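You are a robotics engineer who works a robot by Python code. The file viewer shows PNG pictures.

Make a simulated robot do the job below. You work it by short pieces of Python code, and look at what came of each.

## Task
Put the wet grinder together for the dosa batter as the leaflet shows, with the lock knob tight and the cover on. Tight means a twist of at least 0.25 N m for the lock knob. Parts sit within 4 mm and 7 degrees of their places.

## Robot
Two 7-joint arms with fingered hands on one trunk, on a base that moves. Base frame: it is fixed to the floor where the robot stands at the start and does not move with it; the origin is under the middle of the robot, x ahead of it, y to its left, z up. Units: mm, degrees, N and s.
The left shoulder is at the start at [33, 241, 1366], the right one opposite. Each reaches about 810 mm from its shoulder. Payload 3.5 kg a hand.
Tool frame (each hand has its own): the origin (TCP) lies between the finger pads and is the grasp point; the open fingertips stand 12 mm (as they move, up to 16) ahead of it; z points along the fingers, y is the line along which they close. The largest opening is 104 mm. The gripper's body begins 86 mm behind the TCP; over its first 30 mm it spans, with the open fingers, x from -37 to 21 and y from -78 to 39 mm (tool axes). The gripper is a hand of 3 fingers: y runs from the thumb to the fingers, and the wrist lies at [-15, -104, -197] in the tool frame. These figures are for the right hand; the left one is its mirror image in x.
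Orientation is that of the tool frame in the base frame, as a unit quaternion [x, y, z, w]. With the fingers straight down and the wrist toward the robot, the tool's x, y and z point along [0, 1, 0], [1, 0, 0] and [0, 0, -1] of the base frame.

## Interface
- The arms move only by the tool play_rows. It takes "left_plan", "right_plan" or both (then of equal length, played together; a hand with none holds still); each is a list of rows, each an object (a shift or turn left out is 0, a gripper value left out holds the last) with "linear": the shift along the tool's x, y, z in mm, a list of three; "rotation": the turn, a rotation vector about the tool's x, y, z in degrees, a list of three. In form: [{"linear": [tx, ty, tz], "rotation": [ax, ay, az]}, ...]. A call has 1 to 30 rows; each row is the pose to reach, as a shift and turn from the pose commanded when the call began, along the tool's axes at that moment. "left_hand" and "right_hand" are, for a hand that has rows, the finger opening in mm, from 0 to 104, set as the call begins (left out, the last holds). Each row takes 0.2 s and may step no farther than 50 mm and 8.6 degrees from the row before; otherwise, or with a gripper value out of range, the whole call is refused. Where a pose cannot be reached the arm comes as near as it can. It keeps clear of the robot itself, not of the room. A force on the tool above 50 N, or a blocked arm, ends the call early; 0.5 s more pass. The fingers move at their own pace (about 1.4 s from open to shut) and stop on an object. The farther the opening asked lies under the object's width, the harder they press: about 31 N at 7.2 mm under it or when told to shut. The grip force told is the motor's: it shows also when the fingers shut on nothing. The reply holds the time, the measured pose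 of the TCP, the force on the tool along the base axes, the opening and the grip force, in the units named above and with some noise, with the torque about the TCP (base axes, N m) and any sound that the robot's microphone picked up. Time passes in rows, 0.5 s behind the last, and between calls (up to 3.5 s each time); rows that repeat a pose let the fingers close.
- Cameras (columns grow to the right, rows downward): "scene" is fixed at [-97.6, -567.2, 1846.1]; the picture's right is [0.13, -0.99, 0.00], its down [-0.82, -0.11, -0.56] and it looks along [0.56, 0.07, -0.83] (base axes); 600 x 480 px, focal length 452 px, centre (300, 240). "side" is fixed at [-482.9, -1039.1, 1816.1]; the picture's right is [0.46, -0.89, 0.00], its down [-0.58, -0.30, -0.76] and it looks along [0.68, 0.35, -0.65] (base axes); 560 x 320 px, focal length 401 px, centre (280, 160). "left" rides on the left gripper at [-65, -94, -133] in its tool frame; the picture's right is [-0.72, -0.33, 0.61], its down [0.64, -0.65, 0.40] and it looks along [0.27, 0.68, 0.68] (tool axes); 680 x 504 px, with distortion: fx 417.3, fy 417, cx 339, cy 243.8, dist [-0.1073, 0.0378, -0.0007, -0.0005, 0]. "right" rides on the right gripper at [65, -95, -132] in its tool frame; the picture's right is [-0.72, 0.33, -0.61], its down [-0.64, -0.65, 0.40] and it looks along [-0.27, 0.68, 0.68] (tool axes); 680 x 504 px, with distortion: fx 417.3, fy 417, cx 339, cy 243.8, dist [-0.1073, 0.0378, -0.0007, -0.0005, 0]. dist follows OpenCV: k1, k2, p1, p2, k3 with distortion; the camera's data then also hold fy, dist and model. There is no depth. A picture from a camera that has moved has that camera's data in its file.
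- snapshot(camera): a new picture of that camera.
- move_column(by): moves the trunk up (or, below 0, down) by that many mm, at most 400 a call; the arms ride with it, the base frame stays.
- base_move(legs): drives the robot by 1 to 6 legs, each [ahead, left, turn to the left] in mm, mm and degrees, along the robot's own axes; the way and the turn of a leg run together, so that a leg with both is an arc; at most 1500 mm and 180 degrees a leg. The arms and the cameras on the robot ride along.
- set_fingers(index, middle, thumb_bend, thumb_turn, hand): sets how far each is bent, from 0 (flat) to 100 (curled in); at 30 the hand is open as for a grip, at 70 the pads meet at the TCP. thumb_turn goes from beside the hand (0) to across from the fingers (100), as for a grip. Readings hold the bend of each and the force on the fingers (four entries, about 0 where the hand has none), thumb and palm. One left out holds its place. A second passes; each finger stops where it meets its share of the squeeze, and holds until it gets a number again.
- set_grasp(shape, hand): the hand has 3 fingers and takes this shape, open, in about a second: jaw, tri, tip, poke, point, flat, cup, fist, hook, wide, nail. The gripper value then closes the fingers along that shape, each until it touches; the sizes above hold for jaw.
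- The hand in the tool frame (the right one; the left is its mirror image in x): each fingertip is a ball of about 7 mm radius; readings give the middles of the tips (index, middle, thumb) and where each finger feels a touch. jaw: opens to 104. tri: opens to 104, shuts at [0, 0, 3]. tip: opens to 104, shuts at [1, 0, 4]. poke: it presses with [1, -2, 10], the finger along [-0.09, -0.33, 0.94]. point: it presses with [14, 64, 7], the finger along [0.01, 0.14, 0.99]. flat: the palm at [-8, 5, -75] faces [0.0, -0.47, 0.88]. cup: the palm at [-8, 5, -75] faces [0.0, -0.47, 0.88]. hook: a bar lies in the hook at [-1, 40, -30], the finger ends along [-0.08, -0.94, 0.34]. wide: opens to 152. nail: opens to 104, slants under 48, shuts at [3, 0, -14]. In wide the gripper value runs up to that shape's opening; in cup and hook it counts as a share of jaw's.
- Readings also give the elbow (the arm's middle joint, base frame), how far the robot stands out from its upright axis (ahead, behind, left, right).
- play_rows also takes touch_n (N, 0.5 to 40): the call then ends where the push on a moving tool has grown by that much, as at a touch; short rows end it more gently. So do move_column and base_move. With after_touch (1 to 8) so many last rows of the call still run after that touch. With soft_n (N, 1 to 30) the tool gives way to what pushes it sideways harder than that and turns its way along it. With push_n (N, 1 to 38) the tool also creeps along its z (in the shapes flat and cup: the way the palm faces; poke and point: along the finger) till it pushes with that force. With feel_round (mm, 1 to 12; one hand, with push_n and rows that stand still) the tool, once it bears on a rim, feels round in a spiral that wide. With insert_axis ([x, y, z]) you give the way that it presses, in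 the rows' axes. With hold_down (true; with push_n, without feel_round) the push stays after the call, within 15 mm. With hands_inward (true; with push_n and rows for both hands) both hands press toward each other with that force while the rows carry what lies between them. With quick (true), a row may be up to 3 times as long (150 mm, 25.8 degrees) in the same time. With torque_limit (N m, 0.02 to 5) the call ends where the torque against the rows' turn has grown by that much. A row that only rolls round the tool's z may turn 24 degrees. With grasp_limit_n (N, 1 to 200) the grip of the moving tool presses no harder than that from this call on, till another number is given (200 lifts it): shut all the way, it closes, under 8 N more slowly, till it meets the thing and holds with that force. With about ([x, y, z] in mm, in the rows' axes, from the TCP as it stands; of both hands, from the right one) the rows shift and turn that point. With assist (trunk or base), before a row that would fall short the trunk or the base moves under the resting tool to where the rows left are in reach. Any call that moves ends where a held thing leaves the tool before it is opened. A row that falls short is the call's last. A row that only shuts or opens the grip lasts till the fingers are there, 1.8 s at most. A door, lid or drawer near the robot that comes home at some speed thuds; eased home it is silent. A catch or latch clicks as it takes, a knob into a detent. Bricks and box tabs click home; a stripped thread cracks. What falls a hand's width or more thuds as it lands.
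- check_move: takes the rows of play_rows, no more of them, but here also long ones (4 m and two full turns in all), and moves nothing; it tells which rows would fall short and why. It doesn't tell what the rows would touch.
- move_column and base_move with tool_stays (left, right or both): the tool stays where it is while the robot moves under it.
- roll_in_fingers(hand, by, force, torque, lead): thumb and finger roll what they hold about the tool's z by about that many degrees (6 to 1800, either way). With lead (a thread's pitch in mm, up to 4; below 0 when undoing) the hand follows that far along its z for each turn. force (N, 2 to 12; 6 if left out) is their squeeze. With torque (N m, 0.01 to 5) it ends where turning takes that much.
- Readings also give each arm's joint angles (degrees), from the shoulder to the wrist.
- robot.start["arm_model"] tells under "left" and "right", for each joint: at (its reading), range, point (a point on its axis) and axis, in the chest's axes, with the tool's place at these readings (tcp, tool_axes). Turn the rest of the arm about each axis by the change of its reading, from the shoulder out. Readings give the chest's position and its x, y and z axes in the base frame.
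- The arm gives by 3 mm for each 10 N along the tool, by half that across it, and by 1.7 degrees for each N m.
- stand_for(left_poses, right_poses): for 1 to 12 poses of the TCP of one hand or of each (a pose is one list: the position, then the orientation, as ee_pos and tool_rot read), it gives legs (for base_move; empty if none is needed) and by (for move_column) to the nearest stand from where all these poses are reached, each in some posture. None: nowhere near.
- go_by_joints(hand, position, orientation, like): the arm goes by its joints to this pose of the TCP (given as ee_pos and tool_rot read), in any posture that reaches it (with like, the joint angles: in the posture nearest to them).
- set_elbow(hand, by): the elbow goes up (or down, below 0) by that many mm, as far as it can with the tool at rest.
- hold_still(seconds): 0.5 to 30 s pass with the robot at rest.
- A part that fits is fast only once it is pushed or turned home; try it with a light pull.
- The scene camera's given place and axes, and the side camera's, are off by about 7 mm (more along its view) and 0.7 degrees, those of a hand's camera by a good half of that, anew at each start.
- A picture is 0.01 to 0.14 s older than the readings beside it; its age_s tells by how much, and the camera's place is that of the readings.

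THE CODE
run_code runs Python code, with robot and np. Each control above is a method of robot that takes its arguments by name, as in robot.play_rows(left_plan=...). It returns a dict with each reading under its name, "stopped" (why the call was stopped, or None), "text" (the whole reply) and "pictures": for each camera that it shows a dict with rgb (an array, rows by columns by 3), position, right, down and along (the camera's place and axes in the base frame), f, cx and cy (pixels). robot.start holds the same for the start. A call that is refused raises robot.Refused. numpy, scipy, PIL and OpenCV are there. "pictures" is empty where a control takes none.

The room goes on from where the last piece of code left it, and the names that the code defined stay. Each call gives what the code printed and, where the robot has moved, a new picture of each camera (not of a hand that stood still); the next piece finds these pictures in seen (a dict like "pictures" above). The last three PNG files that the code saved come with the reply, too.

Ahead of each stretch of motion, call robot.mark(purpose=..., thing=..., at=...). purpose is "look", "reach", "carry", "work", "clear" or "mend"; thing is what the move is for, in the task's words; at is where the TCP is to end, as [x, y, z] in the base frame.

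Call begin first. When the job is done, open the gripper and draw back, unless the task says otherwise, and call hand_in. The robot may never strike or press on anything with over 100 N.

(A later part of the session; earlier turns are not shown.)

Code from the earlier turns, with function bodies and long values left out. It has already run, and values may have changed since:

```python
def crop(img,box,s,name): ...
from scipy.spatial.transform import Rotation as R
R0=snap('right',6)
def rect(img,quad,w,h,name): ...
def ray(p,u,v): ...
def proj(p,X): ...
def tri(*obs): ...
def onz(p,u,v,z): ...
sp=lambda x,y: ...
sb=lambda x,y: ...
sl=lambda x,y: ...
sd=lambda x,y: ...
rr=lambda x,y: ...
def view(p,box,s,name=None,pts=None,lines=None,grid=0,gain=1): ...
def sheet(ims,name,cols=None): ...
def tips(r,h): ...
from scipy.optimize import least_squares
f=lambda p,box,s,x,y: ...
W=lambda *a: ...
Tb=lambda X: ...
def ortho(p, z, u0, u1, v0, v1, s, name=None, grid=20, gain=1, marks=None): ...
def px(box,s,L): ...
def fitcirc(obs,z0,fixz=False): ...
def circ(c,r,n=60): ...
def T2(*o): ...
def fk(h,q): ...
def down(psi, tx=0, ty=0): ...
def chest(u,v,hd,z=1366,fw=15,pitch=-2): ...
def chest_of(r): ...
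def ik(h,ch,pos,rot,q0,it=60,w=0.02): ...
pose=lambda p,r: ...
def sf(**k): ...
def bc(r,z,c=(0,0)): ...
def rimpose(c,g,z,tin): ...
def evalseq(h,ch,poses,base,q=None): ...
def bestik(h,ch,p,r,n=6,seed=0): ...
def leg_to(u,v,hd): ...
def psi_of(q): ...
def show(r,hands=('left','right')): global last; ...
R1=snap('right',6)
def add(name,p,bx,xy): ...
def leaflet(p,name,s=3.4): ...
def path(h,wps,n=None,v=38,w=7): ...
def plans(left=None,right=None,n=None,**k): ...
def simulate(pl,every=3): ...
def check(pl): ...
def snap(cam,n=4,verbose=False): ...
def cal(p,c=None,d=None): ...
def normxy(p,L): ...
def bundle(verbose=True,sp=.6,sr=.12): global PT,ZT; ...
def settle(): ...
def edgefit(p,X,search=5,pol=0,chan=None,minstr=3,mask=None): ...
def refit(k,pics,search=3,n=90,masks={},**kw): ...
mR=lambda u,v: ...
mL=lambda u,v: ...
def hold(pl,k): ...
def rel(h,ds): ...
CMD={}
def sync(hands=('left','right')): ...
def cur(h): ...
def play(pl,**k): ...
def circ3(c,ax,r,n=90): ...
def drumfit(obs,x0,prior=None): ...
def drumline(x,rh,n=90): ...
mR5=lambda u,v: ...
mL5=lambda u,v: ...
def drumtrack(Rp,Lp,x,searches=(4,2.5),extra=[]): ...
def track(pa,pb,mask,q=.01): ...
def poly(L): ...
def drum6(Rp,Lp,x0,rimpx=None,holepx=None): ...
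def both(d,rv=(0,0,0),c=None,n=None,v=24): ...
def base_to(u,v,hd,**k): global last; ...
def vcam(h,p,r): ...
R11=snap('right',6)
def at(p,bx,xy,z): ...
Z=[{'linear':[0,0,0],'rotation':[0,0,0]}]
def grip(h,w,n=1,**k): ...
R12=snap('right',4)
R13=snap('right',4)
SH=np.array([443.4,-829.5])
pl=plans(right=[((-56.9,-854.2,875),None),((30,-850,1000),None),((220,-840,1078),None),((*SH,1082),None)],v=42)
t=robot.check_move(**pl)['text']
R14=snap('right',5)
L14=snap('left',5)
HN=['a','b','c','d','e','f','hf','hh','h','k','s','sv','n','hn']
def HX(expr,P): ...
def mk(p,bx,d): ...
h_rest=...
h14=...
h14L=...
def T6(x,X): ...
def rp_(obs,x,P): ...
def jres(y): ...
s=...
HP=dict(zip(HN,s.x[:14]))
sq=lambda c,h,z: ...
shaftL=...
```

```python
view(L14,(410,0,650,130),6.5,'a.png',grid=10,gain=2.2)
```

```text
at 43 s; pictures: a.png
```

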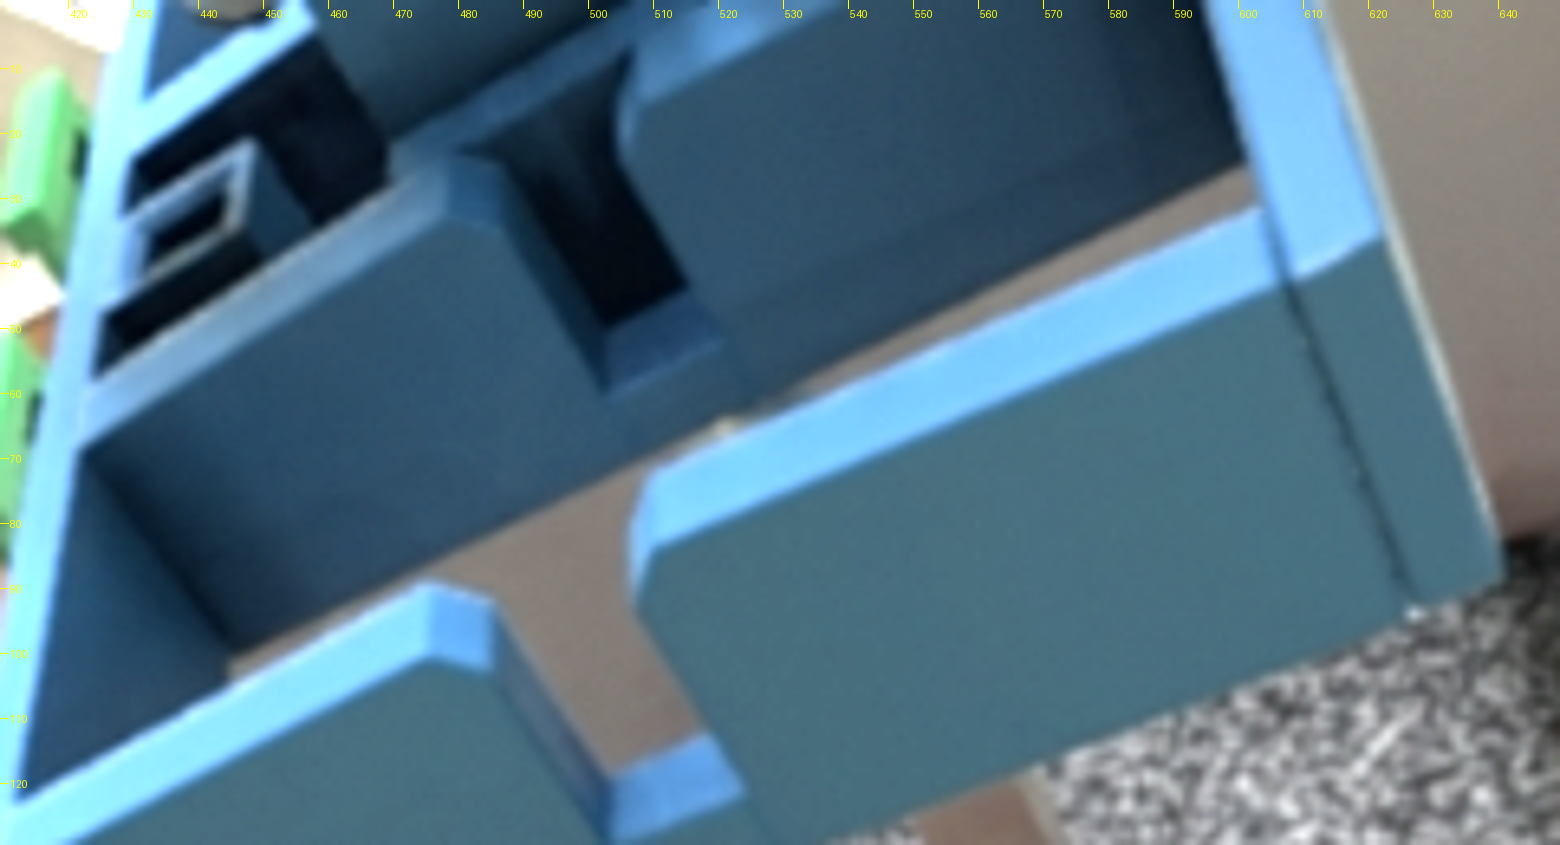

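```python
h14L=h14L[:6]+mk(L14,((410,0),6.5),{'e,-n,hn':(607,403),'e,n,hn':(724,343),'f,-n,hn':(607,328),'f,n,hn':(688,288),'d,-n,hn':(610,779),'d,n,hn':(706,733),'e,-c,hf':(80,452),'e,-c,0':(229,656),'d,-c,hf':(15,805),'d,c,hf':(1262,205),'-s,-sv+s,hf':(252,139),'-f,-c,hf':(131,162),'f,-c,hf':(96,381),'-e,-c,hf':(142,100)})
def jres(y):
    P=dict(zip(HN,y[:14]))
    return np.r_[rp_([o for o in h_rest if o[0] is R11],np.r_[y[14:17],0,0,y[17]],P),rp_([o for o in h_rest if o[0] is R12],np.r_[y[30:33],0,0,y[17]],P),rp_(h14,y[18:24],P),rp_(h14L,y[24:30],P),(y[21:24]-y[27:30])*.7,(y[0]-95.7)*10]
s=least_squares(jres,np.r_[list(HP.values()),-57,-854,766,0,443,-830,1022,0,0,0,443,-830,1022,0,0,0,-57,-854,766],loss='soft_l1',f_scale=.5)
HP=dict(zip(HN,s.x[:14])); print({k:round(float(v),1) for k,v in HP.items()}); print(s.x[14:18].round(2).tolist(),s.x[30:],s.x[18:24].round(2).tolist(),s.x[24:30].round(2).tolist(),np.median(abs(s.fun)))
xR,xL=s.x[18:24],s.x[24:30]
print(rp_(h14L,xL,HP))
def bearing_solve(cR,hR,sR,cL,hL,sL):
    """offset of the held point from the target, from the side offsets that each camera sees"""
    A=[];b=[]
    for c,h,s_ in((cR,hR,sR),(cL,hL,sL)):
        c=Tb(cal(c)['position'])[:2]; d=(np.array(s_[:2])-c); D=np.linalg.norm(d); n=np.array([-d[1],d[0]])/D; e=np.array(h[:2])-c
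        A.append(n); b.append(n@e*D/np.linalg.norm(e))
    return np.linalg.solve(A,b),np.array(b)
print(bearing_solve(R14,xR,SH,L14,xL,SH+[0,-.7]))
```

```text
{'a': 95.7, 'b': 55.3, 'c': 49.7, 'd': 87.0, 'e': 33.2, 'f': 22.5, 'hf': 28.7, 'hh': 68.8, 'h': 14.8, 'k': 6.5, 's': 8.2, 'sv': 41.3, 'n': 5.3, 'hn': 6.9}
[-57.38, -854.58, 768.6, -0.11] [ -57.8 -854.6  769.1] [444.01, -827.76, 1026.66, 0.36, -1.14, -0.9] [444.53, -827.11, 1026.68, 0.12, -0.63, -0.8] 0.3138734654062034
[-1.  -0.6  0.   0.2 -0.5 -0.  -0.9 -0.4  0.2  0.1  0.1  0.6  0.4 -0.8
 -0.5 -0.3  0.2  1.   4.4 -1.6  0.7 -0.5  5.6 -1.7 -0.2 -0.3  0.7 -0.
 -0.5  1.  -0.   0.7  0.4  0.6  0.  -0.4 -1.   1.2 -0.3  1.7]
(array([1.6, 3.2]), array([-0.5, -2.8]))
at 43 s; pictures: none, as the robot has not moved
```

```python
def corrected(h,pivot,d,rv):
    """commanded pose after turning the held thing by rv (table axes, deg) about pivot and shifting by d"""
    Rv=R.from_rotvec(W(np.array(rv,float)),degrees=True); c=W(np.array(pivot,float))
    return Tb(c+Rv.apply(CMD[h][0]-c))+np.array(d,float), Rv*CMD[h][1]
p,rot=corrected('right',xR[:3],(-1.2,-2.5,0),(-.25,.9,.85)); print(p)
r=play(plans(right=[(p+[0,0,-12],rot),(p+[0,0,-70],rot)],n=16),touch_n=4)
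R15=snap('right',5); L15=snap('left',5)
view(R15,(0,100,440,504),3.3,'a.png',grid=20)
view(L15,(380,0,680,260),4.5,'b.png',grid=20,gain=1.6)
```

```text
[ 443.1 -831.8 1082. ]
t 46.8 stopped: None | base [ 303.3 -387.7] -74.9 chest [ 302.2 -398.8 1366. ] pitch 2.0
  right [ 443.2 -831.1 1013. ] psi -88.9 lean [-0.9  0.1] F [-0.6  1.8 -0.8] M [0.067, -0.048, 0.02] w 21.9 g 30.7
     q [ 59.   4. -80.  88.  19. -97.  90.] elbow [ 149. -726. 1202.] ff [16.7, 10.6, 0.0, 0.0, 29.4, 0.1]
  >> right joints allow a turn about the tool's z of: [60.0, -150.0]
at 47 s; pictures: scene, right, side, a.png, b.png
```

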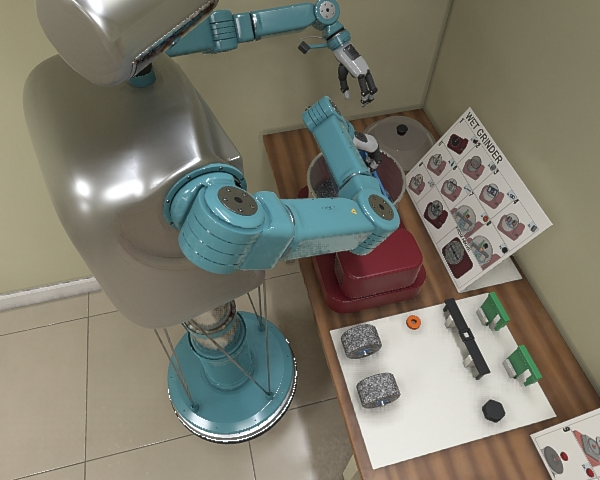

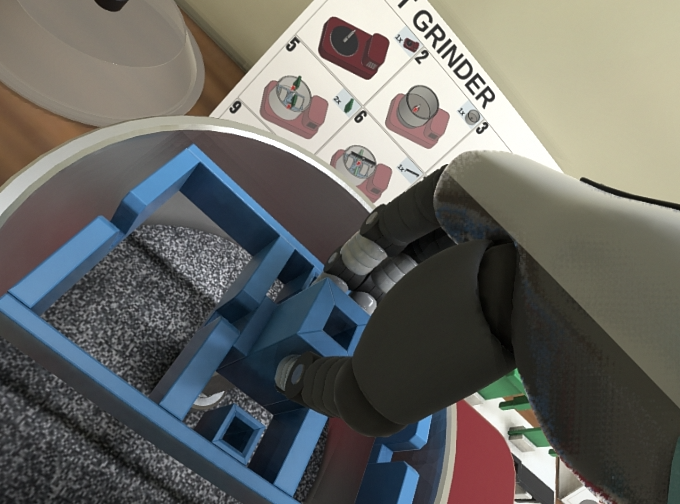

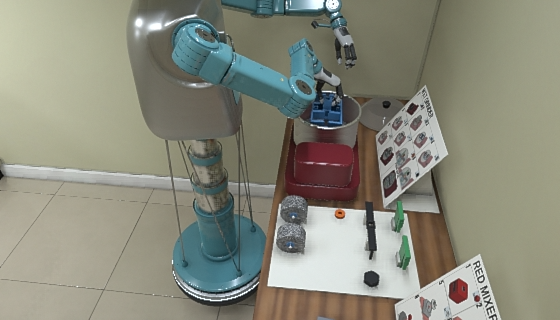

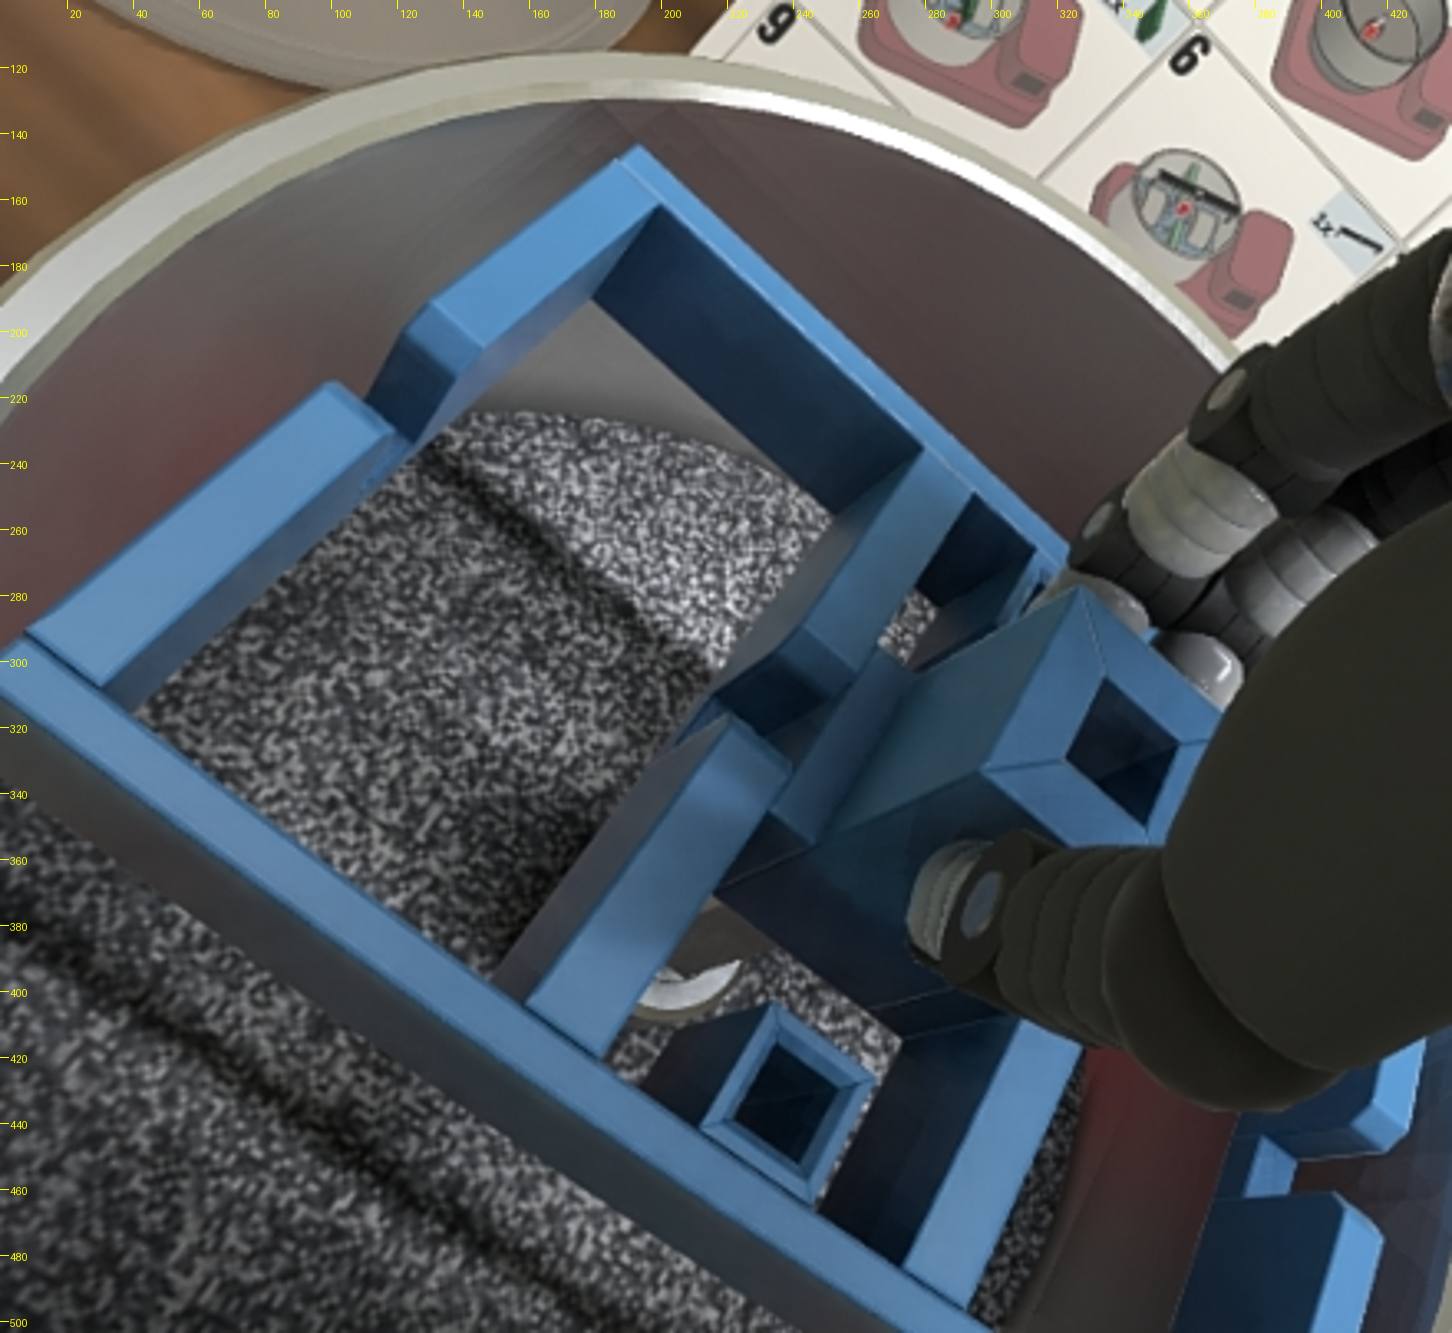

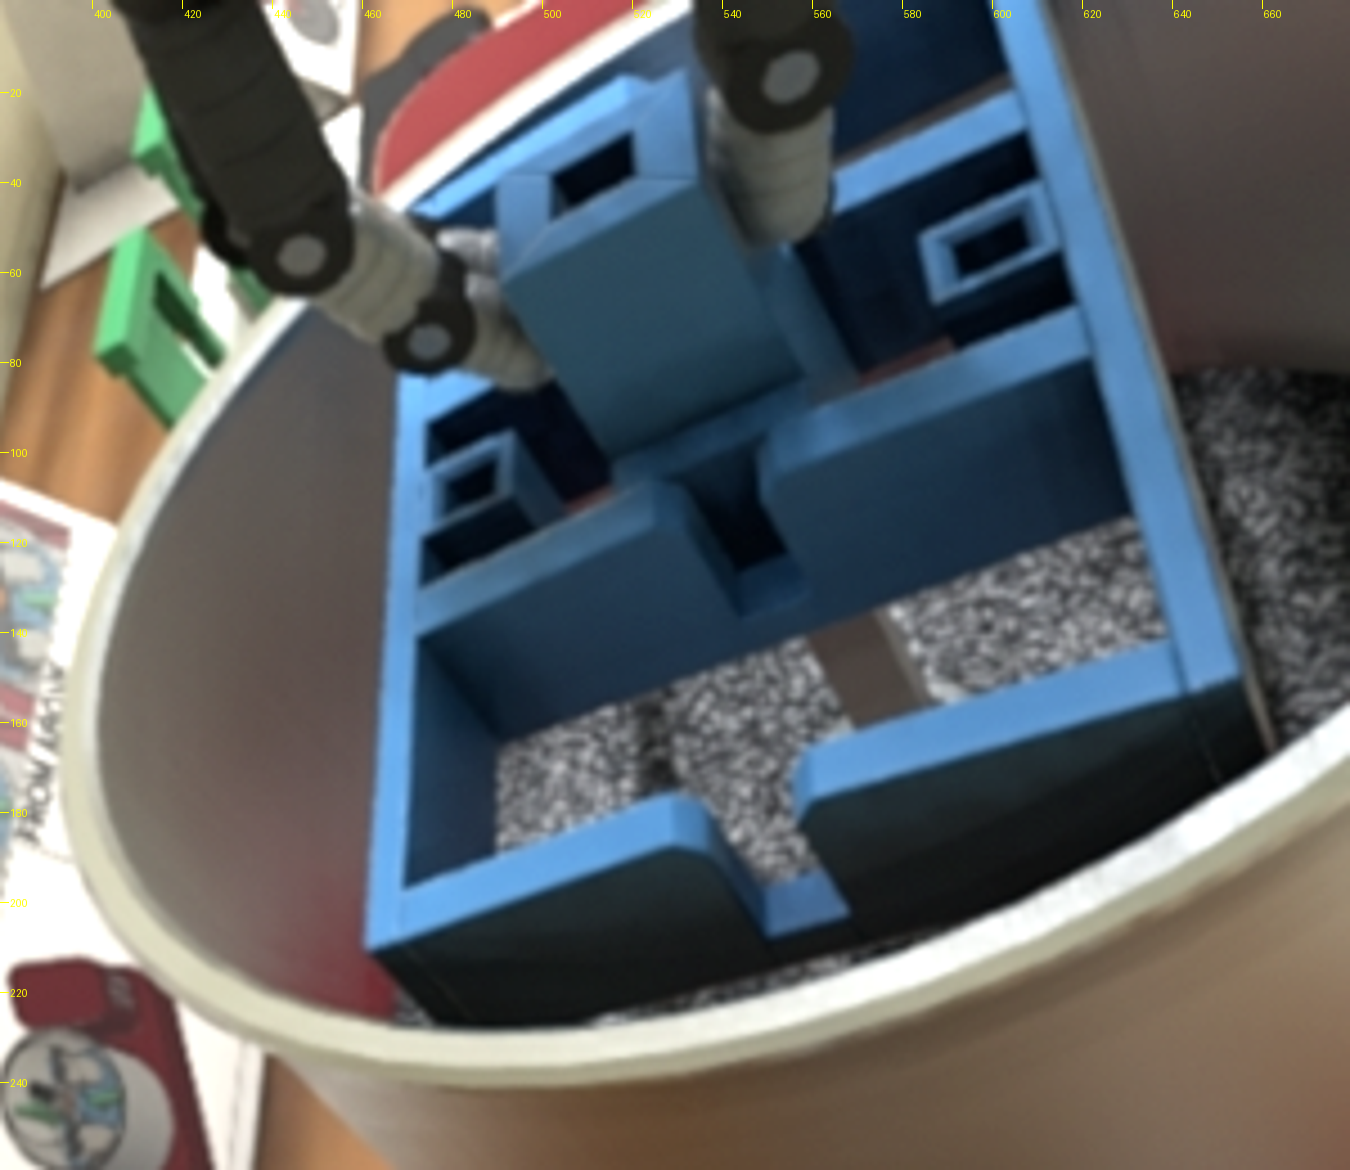

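```python
r=play(plans(right=rel('right',[(0,.7,-10),(0,.7,-73)]),n=15),touch_n=7)
R16=snap('right',4); L16=snap('left',4)
sheet([view(R16,(140,200,440,480),3,grid=20,gain=1.3),view(L16,(460,0,680,250),3.4,grid=20,gain=1.6)],'a.png')
```

```text
t 50.4 stopped: stopped in row 14 (right hand): the force on the tool changed by as much as was asked; the commanded pose now lies on the row's line, as far along as the tool got | base [ 303.3 -387.7] -74.9 chest [ 302.1 -398.8 1366.2] pitch 2.0
  right [ 444.7 -830.8  951. ] psi -89.0 lean [-0.9 -0.1] F [-0.6  0.7 -1.6] M [-0.013, -0.006, 0.04] w 22.0 g 31.7
     q [ 54.   2. -84.  80.  15. -88.  92.] elbow [ 152. -707. 1181.] ff [17.4, 12.1, 0.0, 0.1, 29.3, 0.1]
  >> right joints allow a turn about the tool's z of: [50.0, -80.0]
  >> stopped in row 14 (right hand): the force on the tool changed by as much as was asked; the commanded pose now lies on the row's line, as far along as the tool got
cmd right [ 443.1 -831.   950. ] -89.14 [-0.87, -0.3]
at 50 s; pictures: scene, right, side, a.png
```

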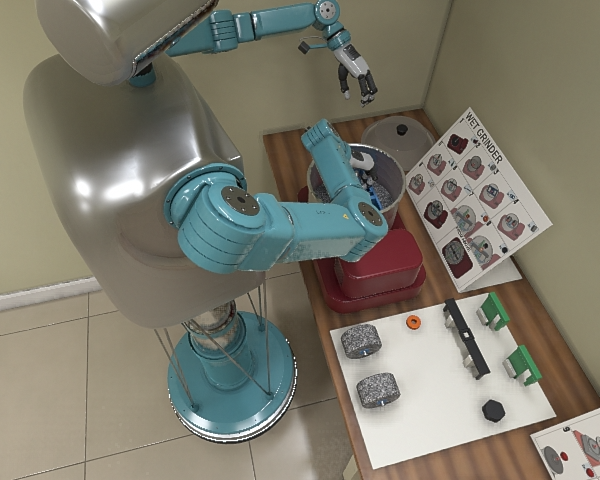

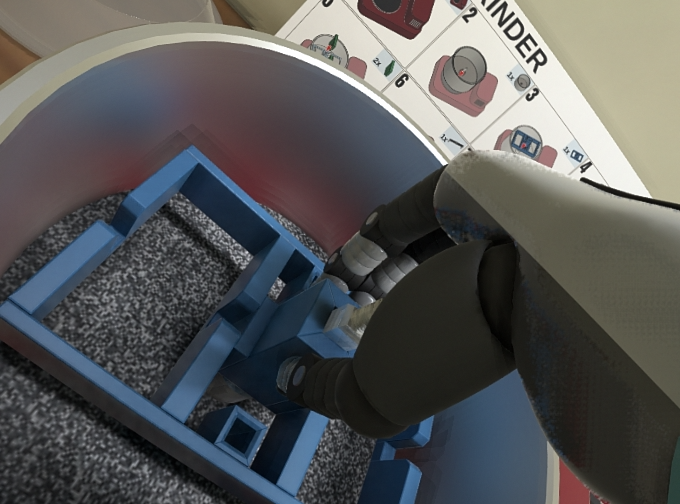

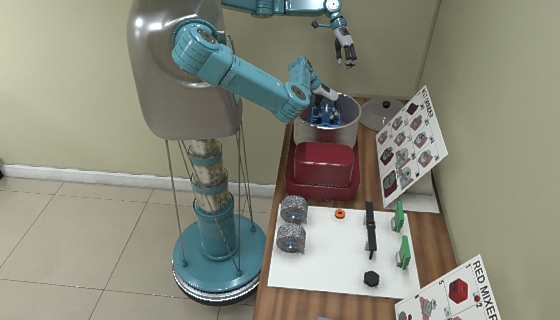

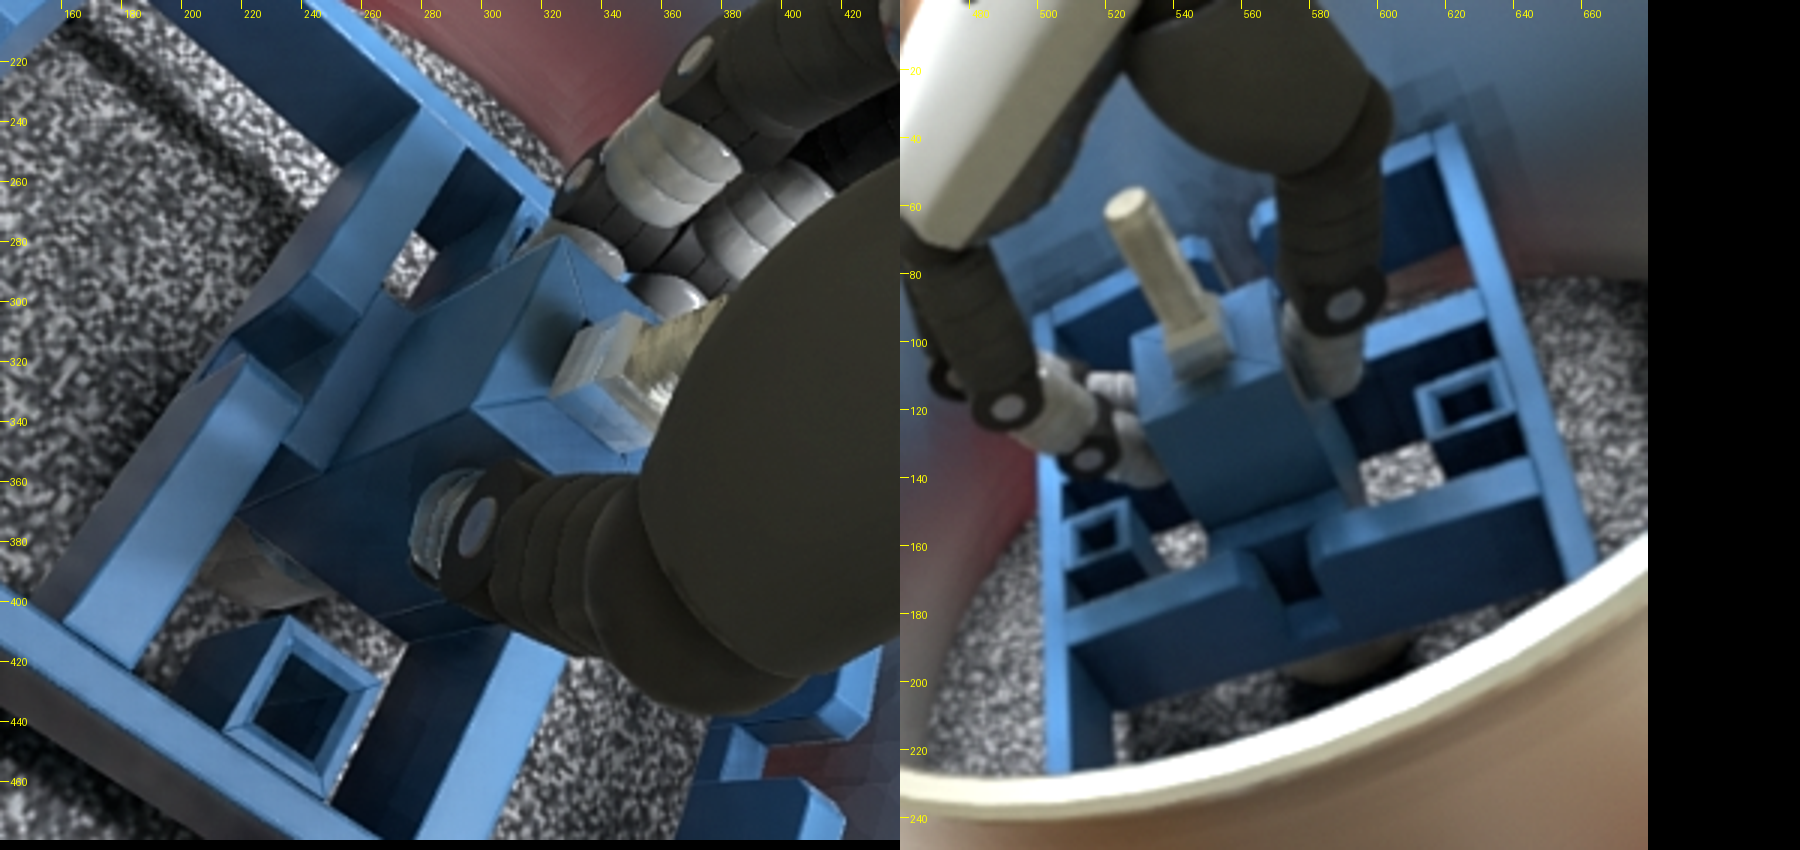

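```python
def ucirc(c,r,n=60):
    a=np.linspace(0,2*np.pi,n); return W(np.c_[np.full(n,c[0]),c[1]+r*np.cos(a),c[2]+r*np.sin(a)])
E=((0,70),3.5)
print(at(R1,E,(572,755),811),at(R1,E,(724,952),811),at(R1,E,(443,597),811))
def stoneL(u,v,z=811,r=44.5,w=22.5,al=32): return [ucirc((u+s*(w-3),v,z),r) for s in(1,-1)]+[ucirc((u+s*w,v,z),r-3) for s in(1,-1)]+[ucirc((u+s*al,v,z),4,16) for s in(1,-1)]
Ls=stoneL(77,-739.5)+stoneL(-43,-739)
view(cal(R1),(30,145,260,380),5.5,'a.png',lines=Ls)
sheet([view(cal(R0),(245,245,365,430),6,lines=Ls),view(R0,(245,245,365,430),6)],'b.png')
```

```text
[  -8.5 -739.8  811. ] [ -76.  -738.1  811. ] [  46.3 -739.   811. ]
at 50 s; pictures: a.png, b.png
```

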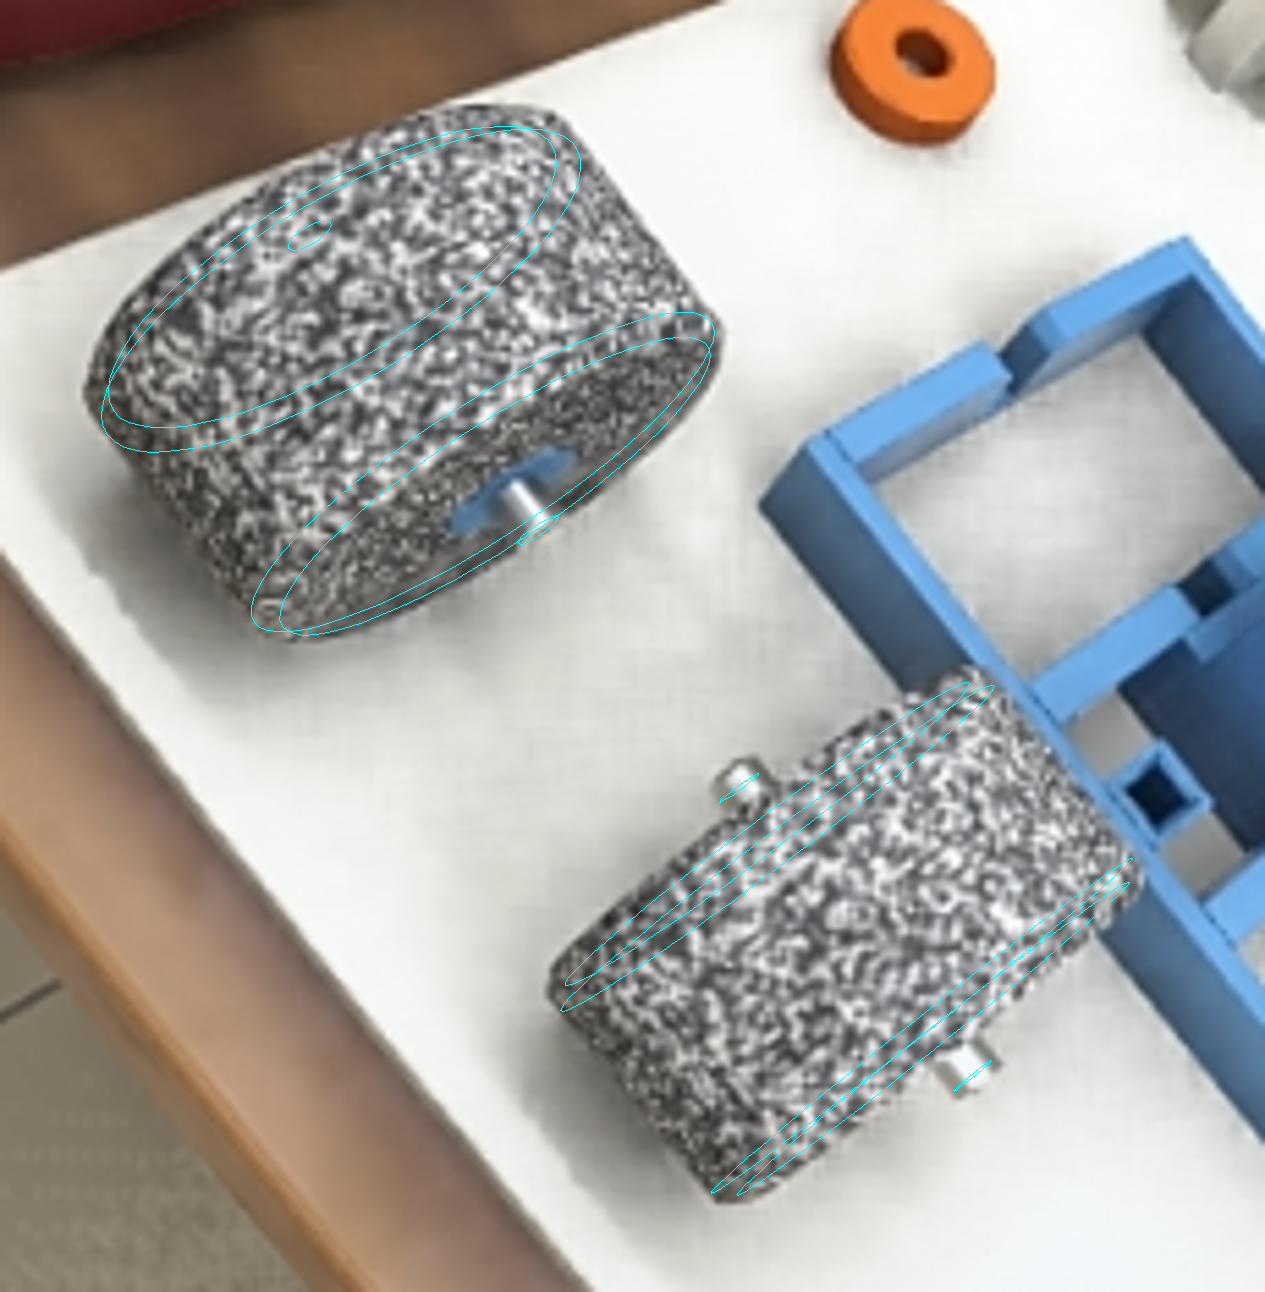

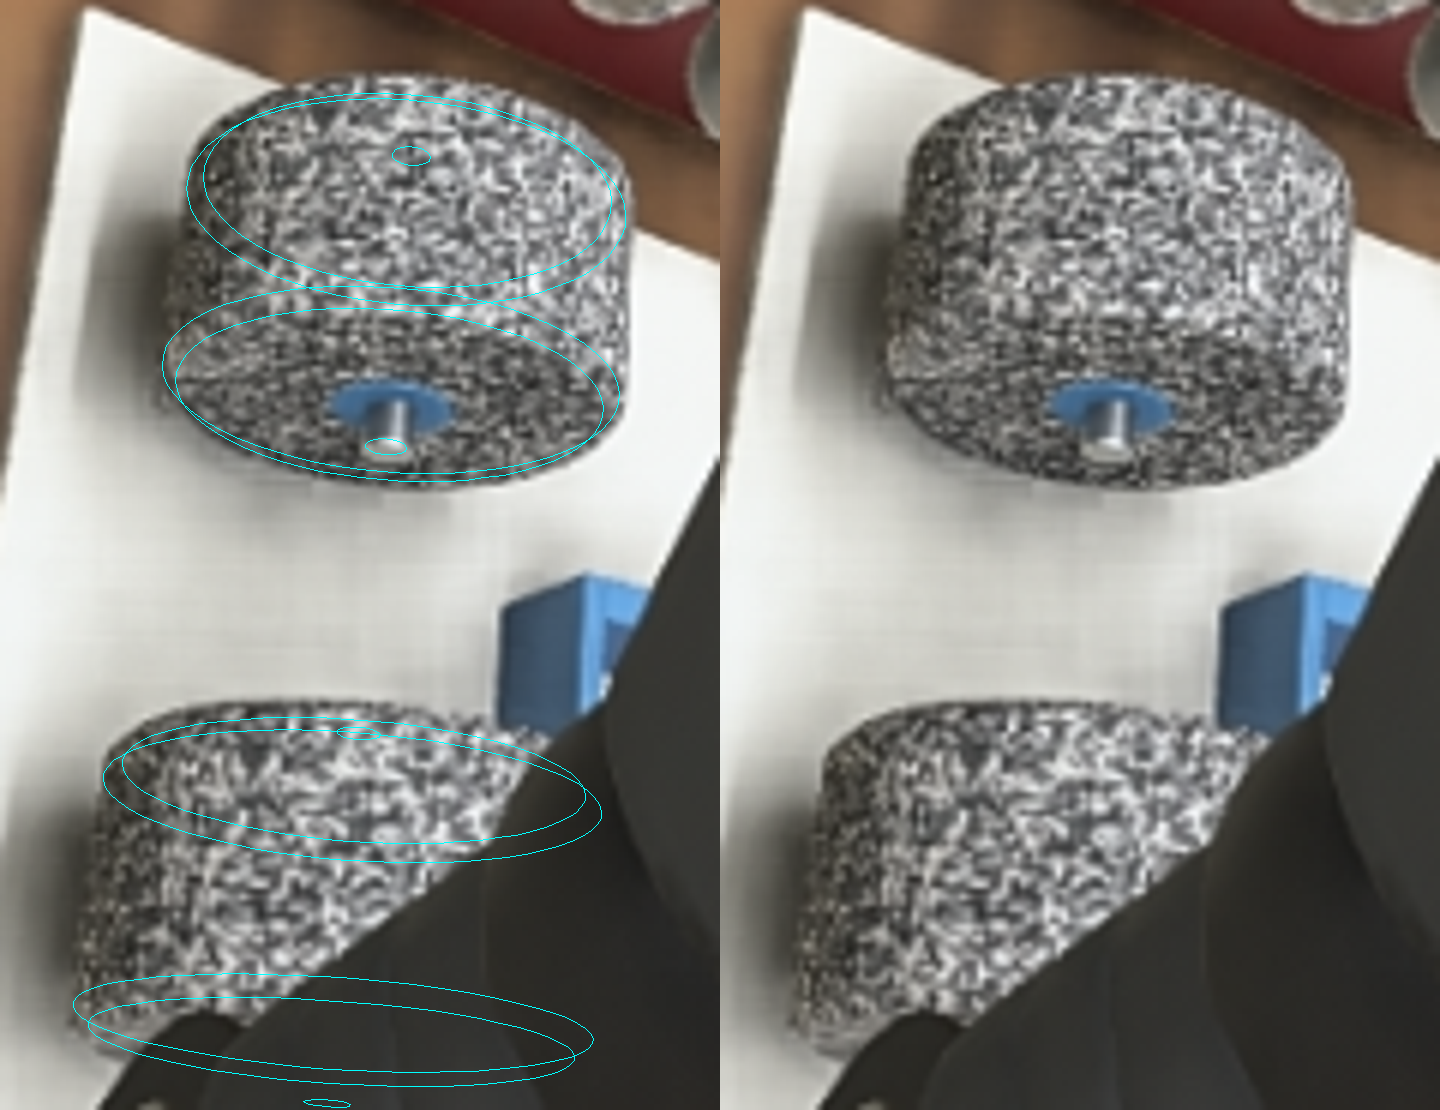

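```python
robot.mark(purpose='clear',thing='roller holder (blue frame)',at=[float(a) for a in W(443,-831,1020)])
r=grip('right',42)
R17=snap('right',4)
pl=plans(right=[((443,-831,1000),None),((400,-822,1035),None),((230,-780,1020),down(-90)),((95,-745,945),down(-90)),((79,-739.5,895),down(-90))],v=40)
simulate(pl); t=robot.check_move(**pl)['text']; print(t)
assert 'every row' in t
robot.mark(purpose='reach',thing='first roller stone',at=[float(a) for a in W(79,-739.5,829)])
r=play(pl,right_hand=104)
R18=snap('right',5); L18=snap('left',5)
view(cal(R18),(0,130,440,504),3.3,'a.png',grid=20,lines=stoneL(79,-739.5,r=45,w=25,al=34))
view(L18,(380,0,680,260),4.5,'b.png',grid=20,gain=1.6)
```

```text
t 51.7 stopped: None | base [ 303.3 -387.7] -74.9 chest [ 302.2 -398.9 1366.3] pitch 2.0
  right [ 444.  -831.   950.9] psi -89.0 lean [-0.9 -0.1] F [ 0.2 -0.3  0. ] M [-0.006, 0.013, 0.03] w 42.1 g 0.1
     q [ 54.   2. -84.  79.  15. -88.  92.] elbow [ 152. -707. 1181.] ff [0.0, 0.1, 0.0, 0.1, 0.0, 0.0]
  >> right joints allow a turn about the tool's z of: [50.0, -80.0]
  tips [[5.6, 28.4, 4.7], [-11.3, 27.8, 4.5], [0.1, -30.2, 3.1]]
right 14 rows
   2 [ 423. -827. 1026.] 0 15 [  60.    8.  -80.   94.   21. -100.   91.] elb [ 131. -733. 1207.]
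   5 [ 305. -799. 1030.] 0 13 [  59.   30.  -85.  122.   23. -102.   98.] elb [  14. -738. 1218.]
   8 [ 185. -769. 1007.] 0 6 [ 52.  55. -89. 138.  15. -93. 100.] elb [-107. -687. 1240.]
   11 [  90. -744.  936.] 0 10 [ 35.  71. -89. 134.  -3. -72. 103.] elb [-173. -618. 1260.]
   13 [  79. -740.  895.] 0 18 [ 26.  69. -86. 126.  -8. -67. 105.] elb [-171. -607. 1242.]
every row is in reach
right fingertips at the last pose, as now bent (base frame): [[362.0, -682.0, 891.0], [345.0, -689.0, 891.0], [335.0, -631.0, 892.0]]
t 54.9 stopped: None | base [ 303.3 -387.7] -74.9 chest [ 303.4 -398.9 1364.1] pitch 2.0
  right [  78.6 -738.4  893.9] psi -89.7 lean [0.  0.1] F [-0.4  0.1  0.2] M [-0.006, 0.013, -0.01] w 96.7 g 0.1
     q [ 30.  69. -90. 126.  -9. -67. 107.] elbow [-168. -612. 1244.] ff [0.0, 0.1, 0.1, 0.1, 0.0, 0.1]
  >> right joints allow a turn about the tool's z of: [90.0, -70.0]
at 60 s; pictures: scene, right, side, a.png, b.png
```

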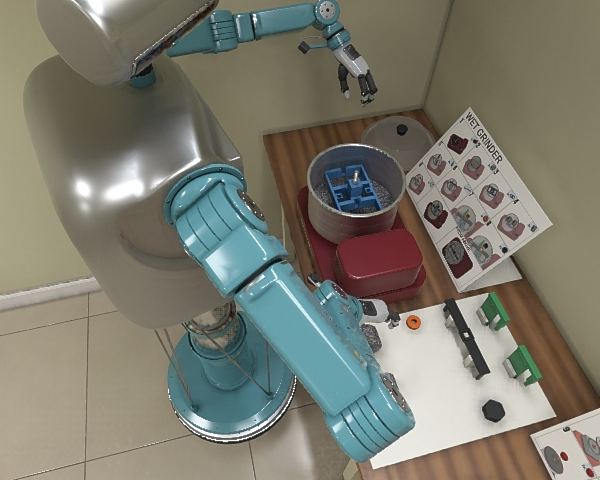

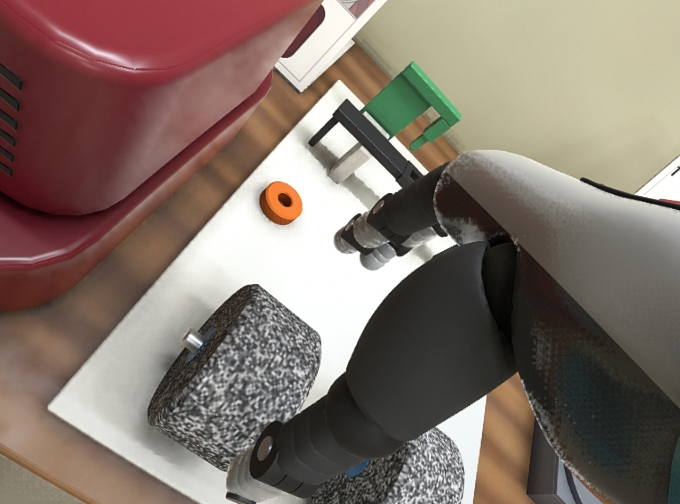

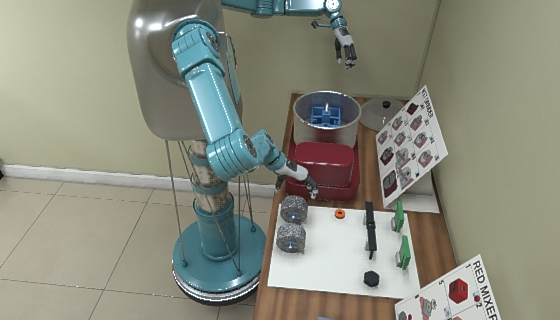

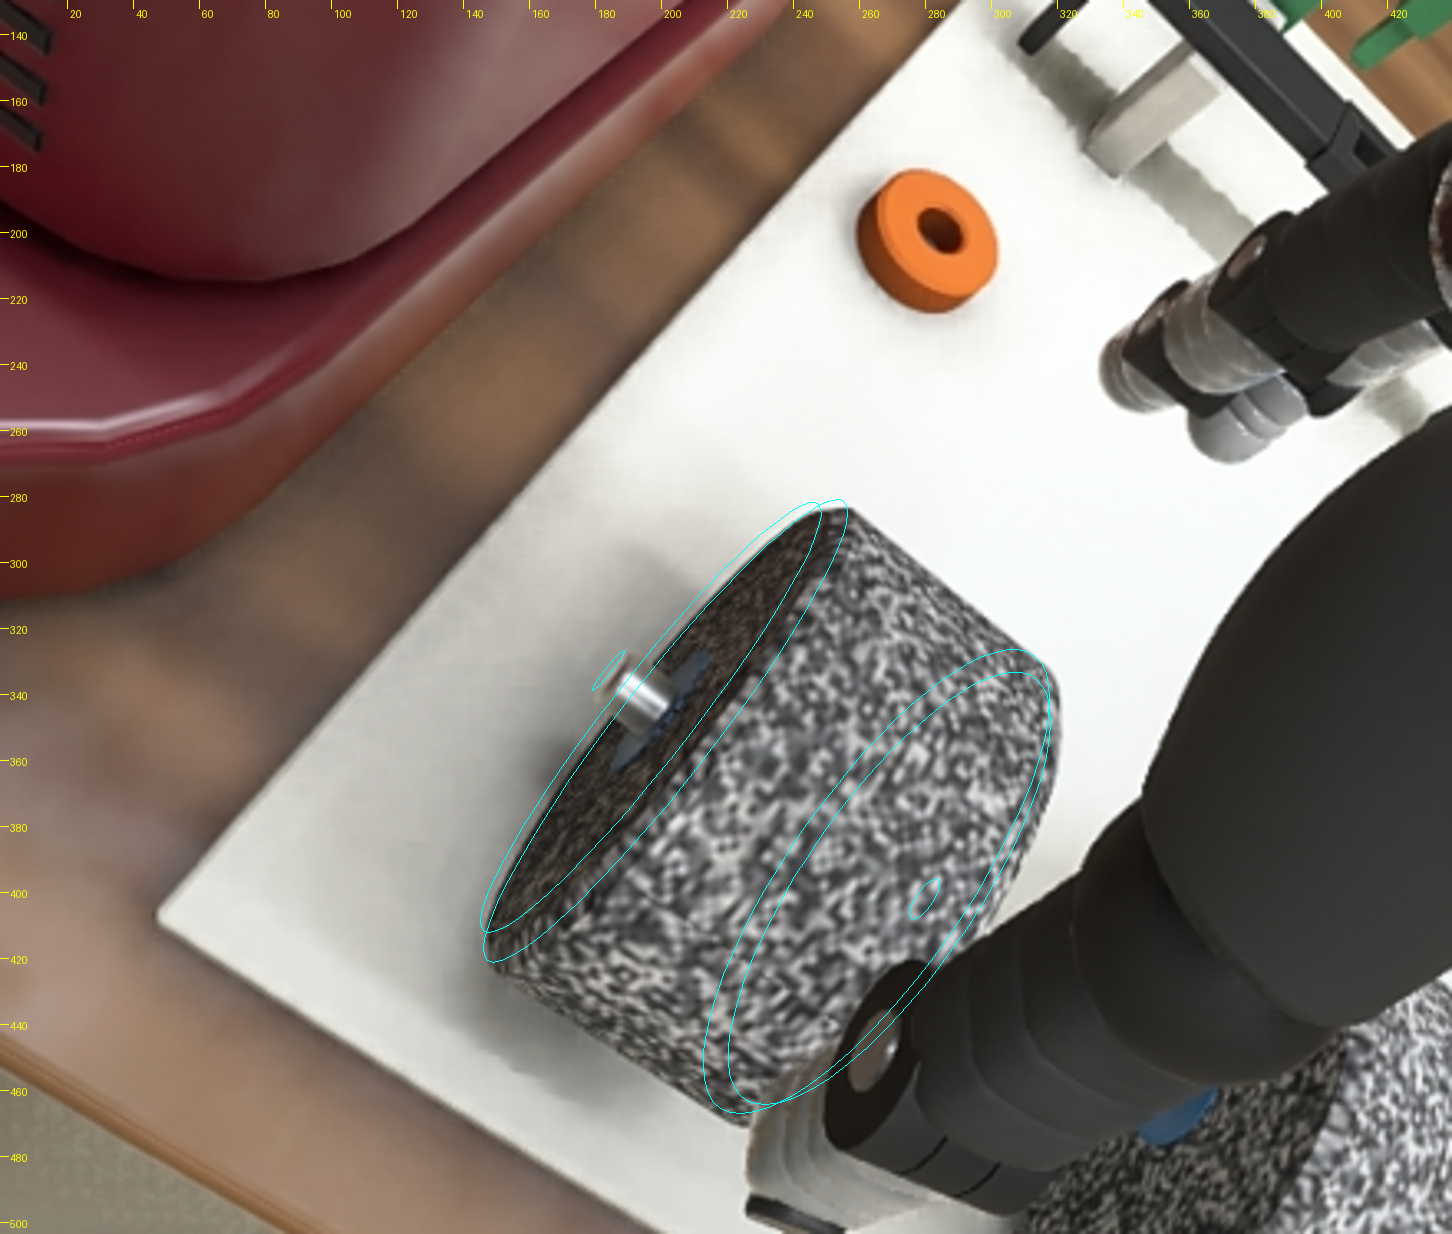

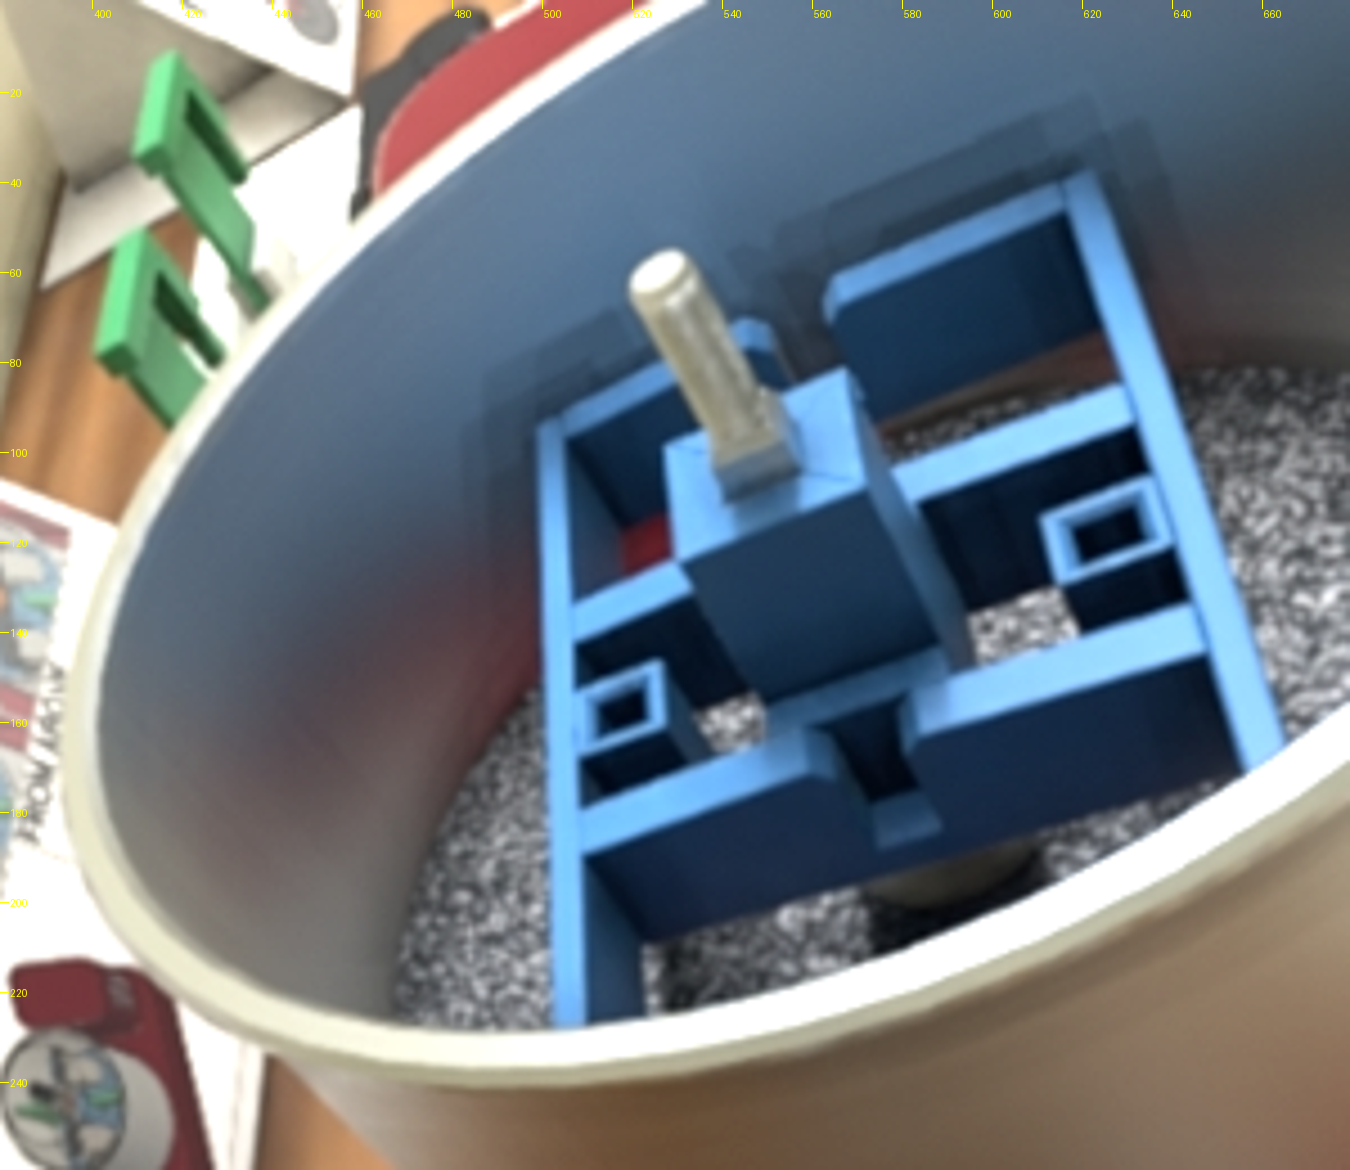

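```python
r=play(plans(right=[((77.3,-739.8,865),down(-90)),((77.3,-739.8,829),down(-90))],v=22))
R19=snap('right',4)
r=grip('right',0)
R20=snap('right',4)
view(R17,(0,100,440,504),3.3,'a.png',grid=20,gain=1.3)
sheet([view(cal(p),(60,130,440,504),2.4,grid=20,lines=stoneL(77.3,-739.3,r=45,w=25,al=34)) for p in(R19,R20)],'b.png')
```

```text
t 63.7 stopped: None | base [ 303.3 -387.7] -74.9 chest [ 303.3 -399.  1364.1] pitch 2.0
  right [  75.7 -739.9  829.6] psi -89.7 lean [-0.1 -0.1] F [ 0.   0.3 -0.2] M [0.019, -0.007, 0.0] w 96.7 g 0.1
     q [ 26.  62. -90. 112. -14. -61. 111.] elbow [-149. -612. 1209.] ff [0.0, 0.0, 0.1, 0.0, 0.1, 0.1]
  >> right joints allow a turn about the tool's z of: [120.0, -330.0]
t 67.2 stopped: None | base [ 303.3 -387.7] -74.9 chest [ 303.4 -399.  1364.1] pitch 2.0
  right [  75.8 -740.   829.8] psi -89.8 lean [-0.  -0.1] F [ 0.6 -0.6 -0.1] M [-0.009, 0.004, 0.04] w 89.9 g 11.1
     q [ 26.  62. -90. 112. -14. -61. 111.] elbow [-149. -612. 1209.] ff [0.0, 1.0, 0.0, 0.0, 0.1, 0.1]
  >> right joints allow a turn about the tool's z of: [120.0, -330.0]
  tips [[6.2, 53.6, 3.7], [-10.2, 48.2, 3.7], [0.9, -52.2, 3.1]]
at 67 s; pictures: scene, right, side, a.png, b.png
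```

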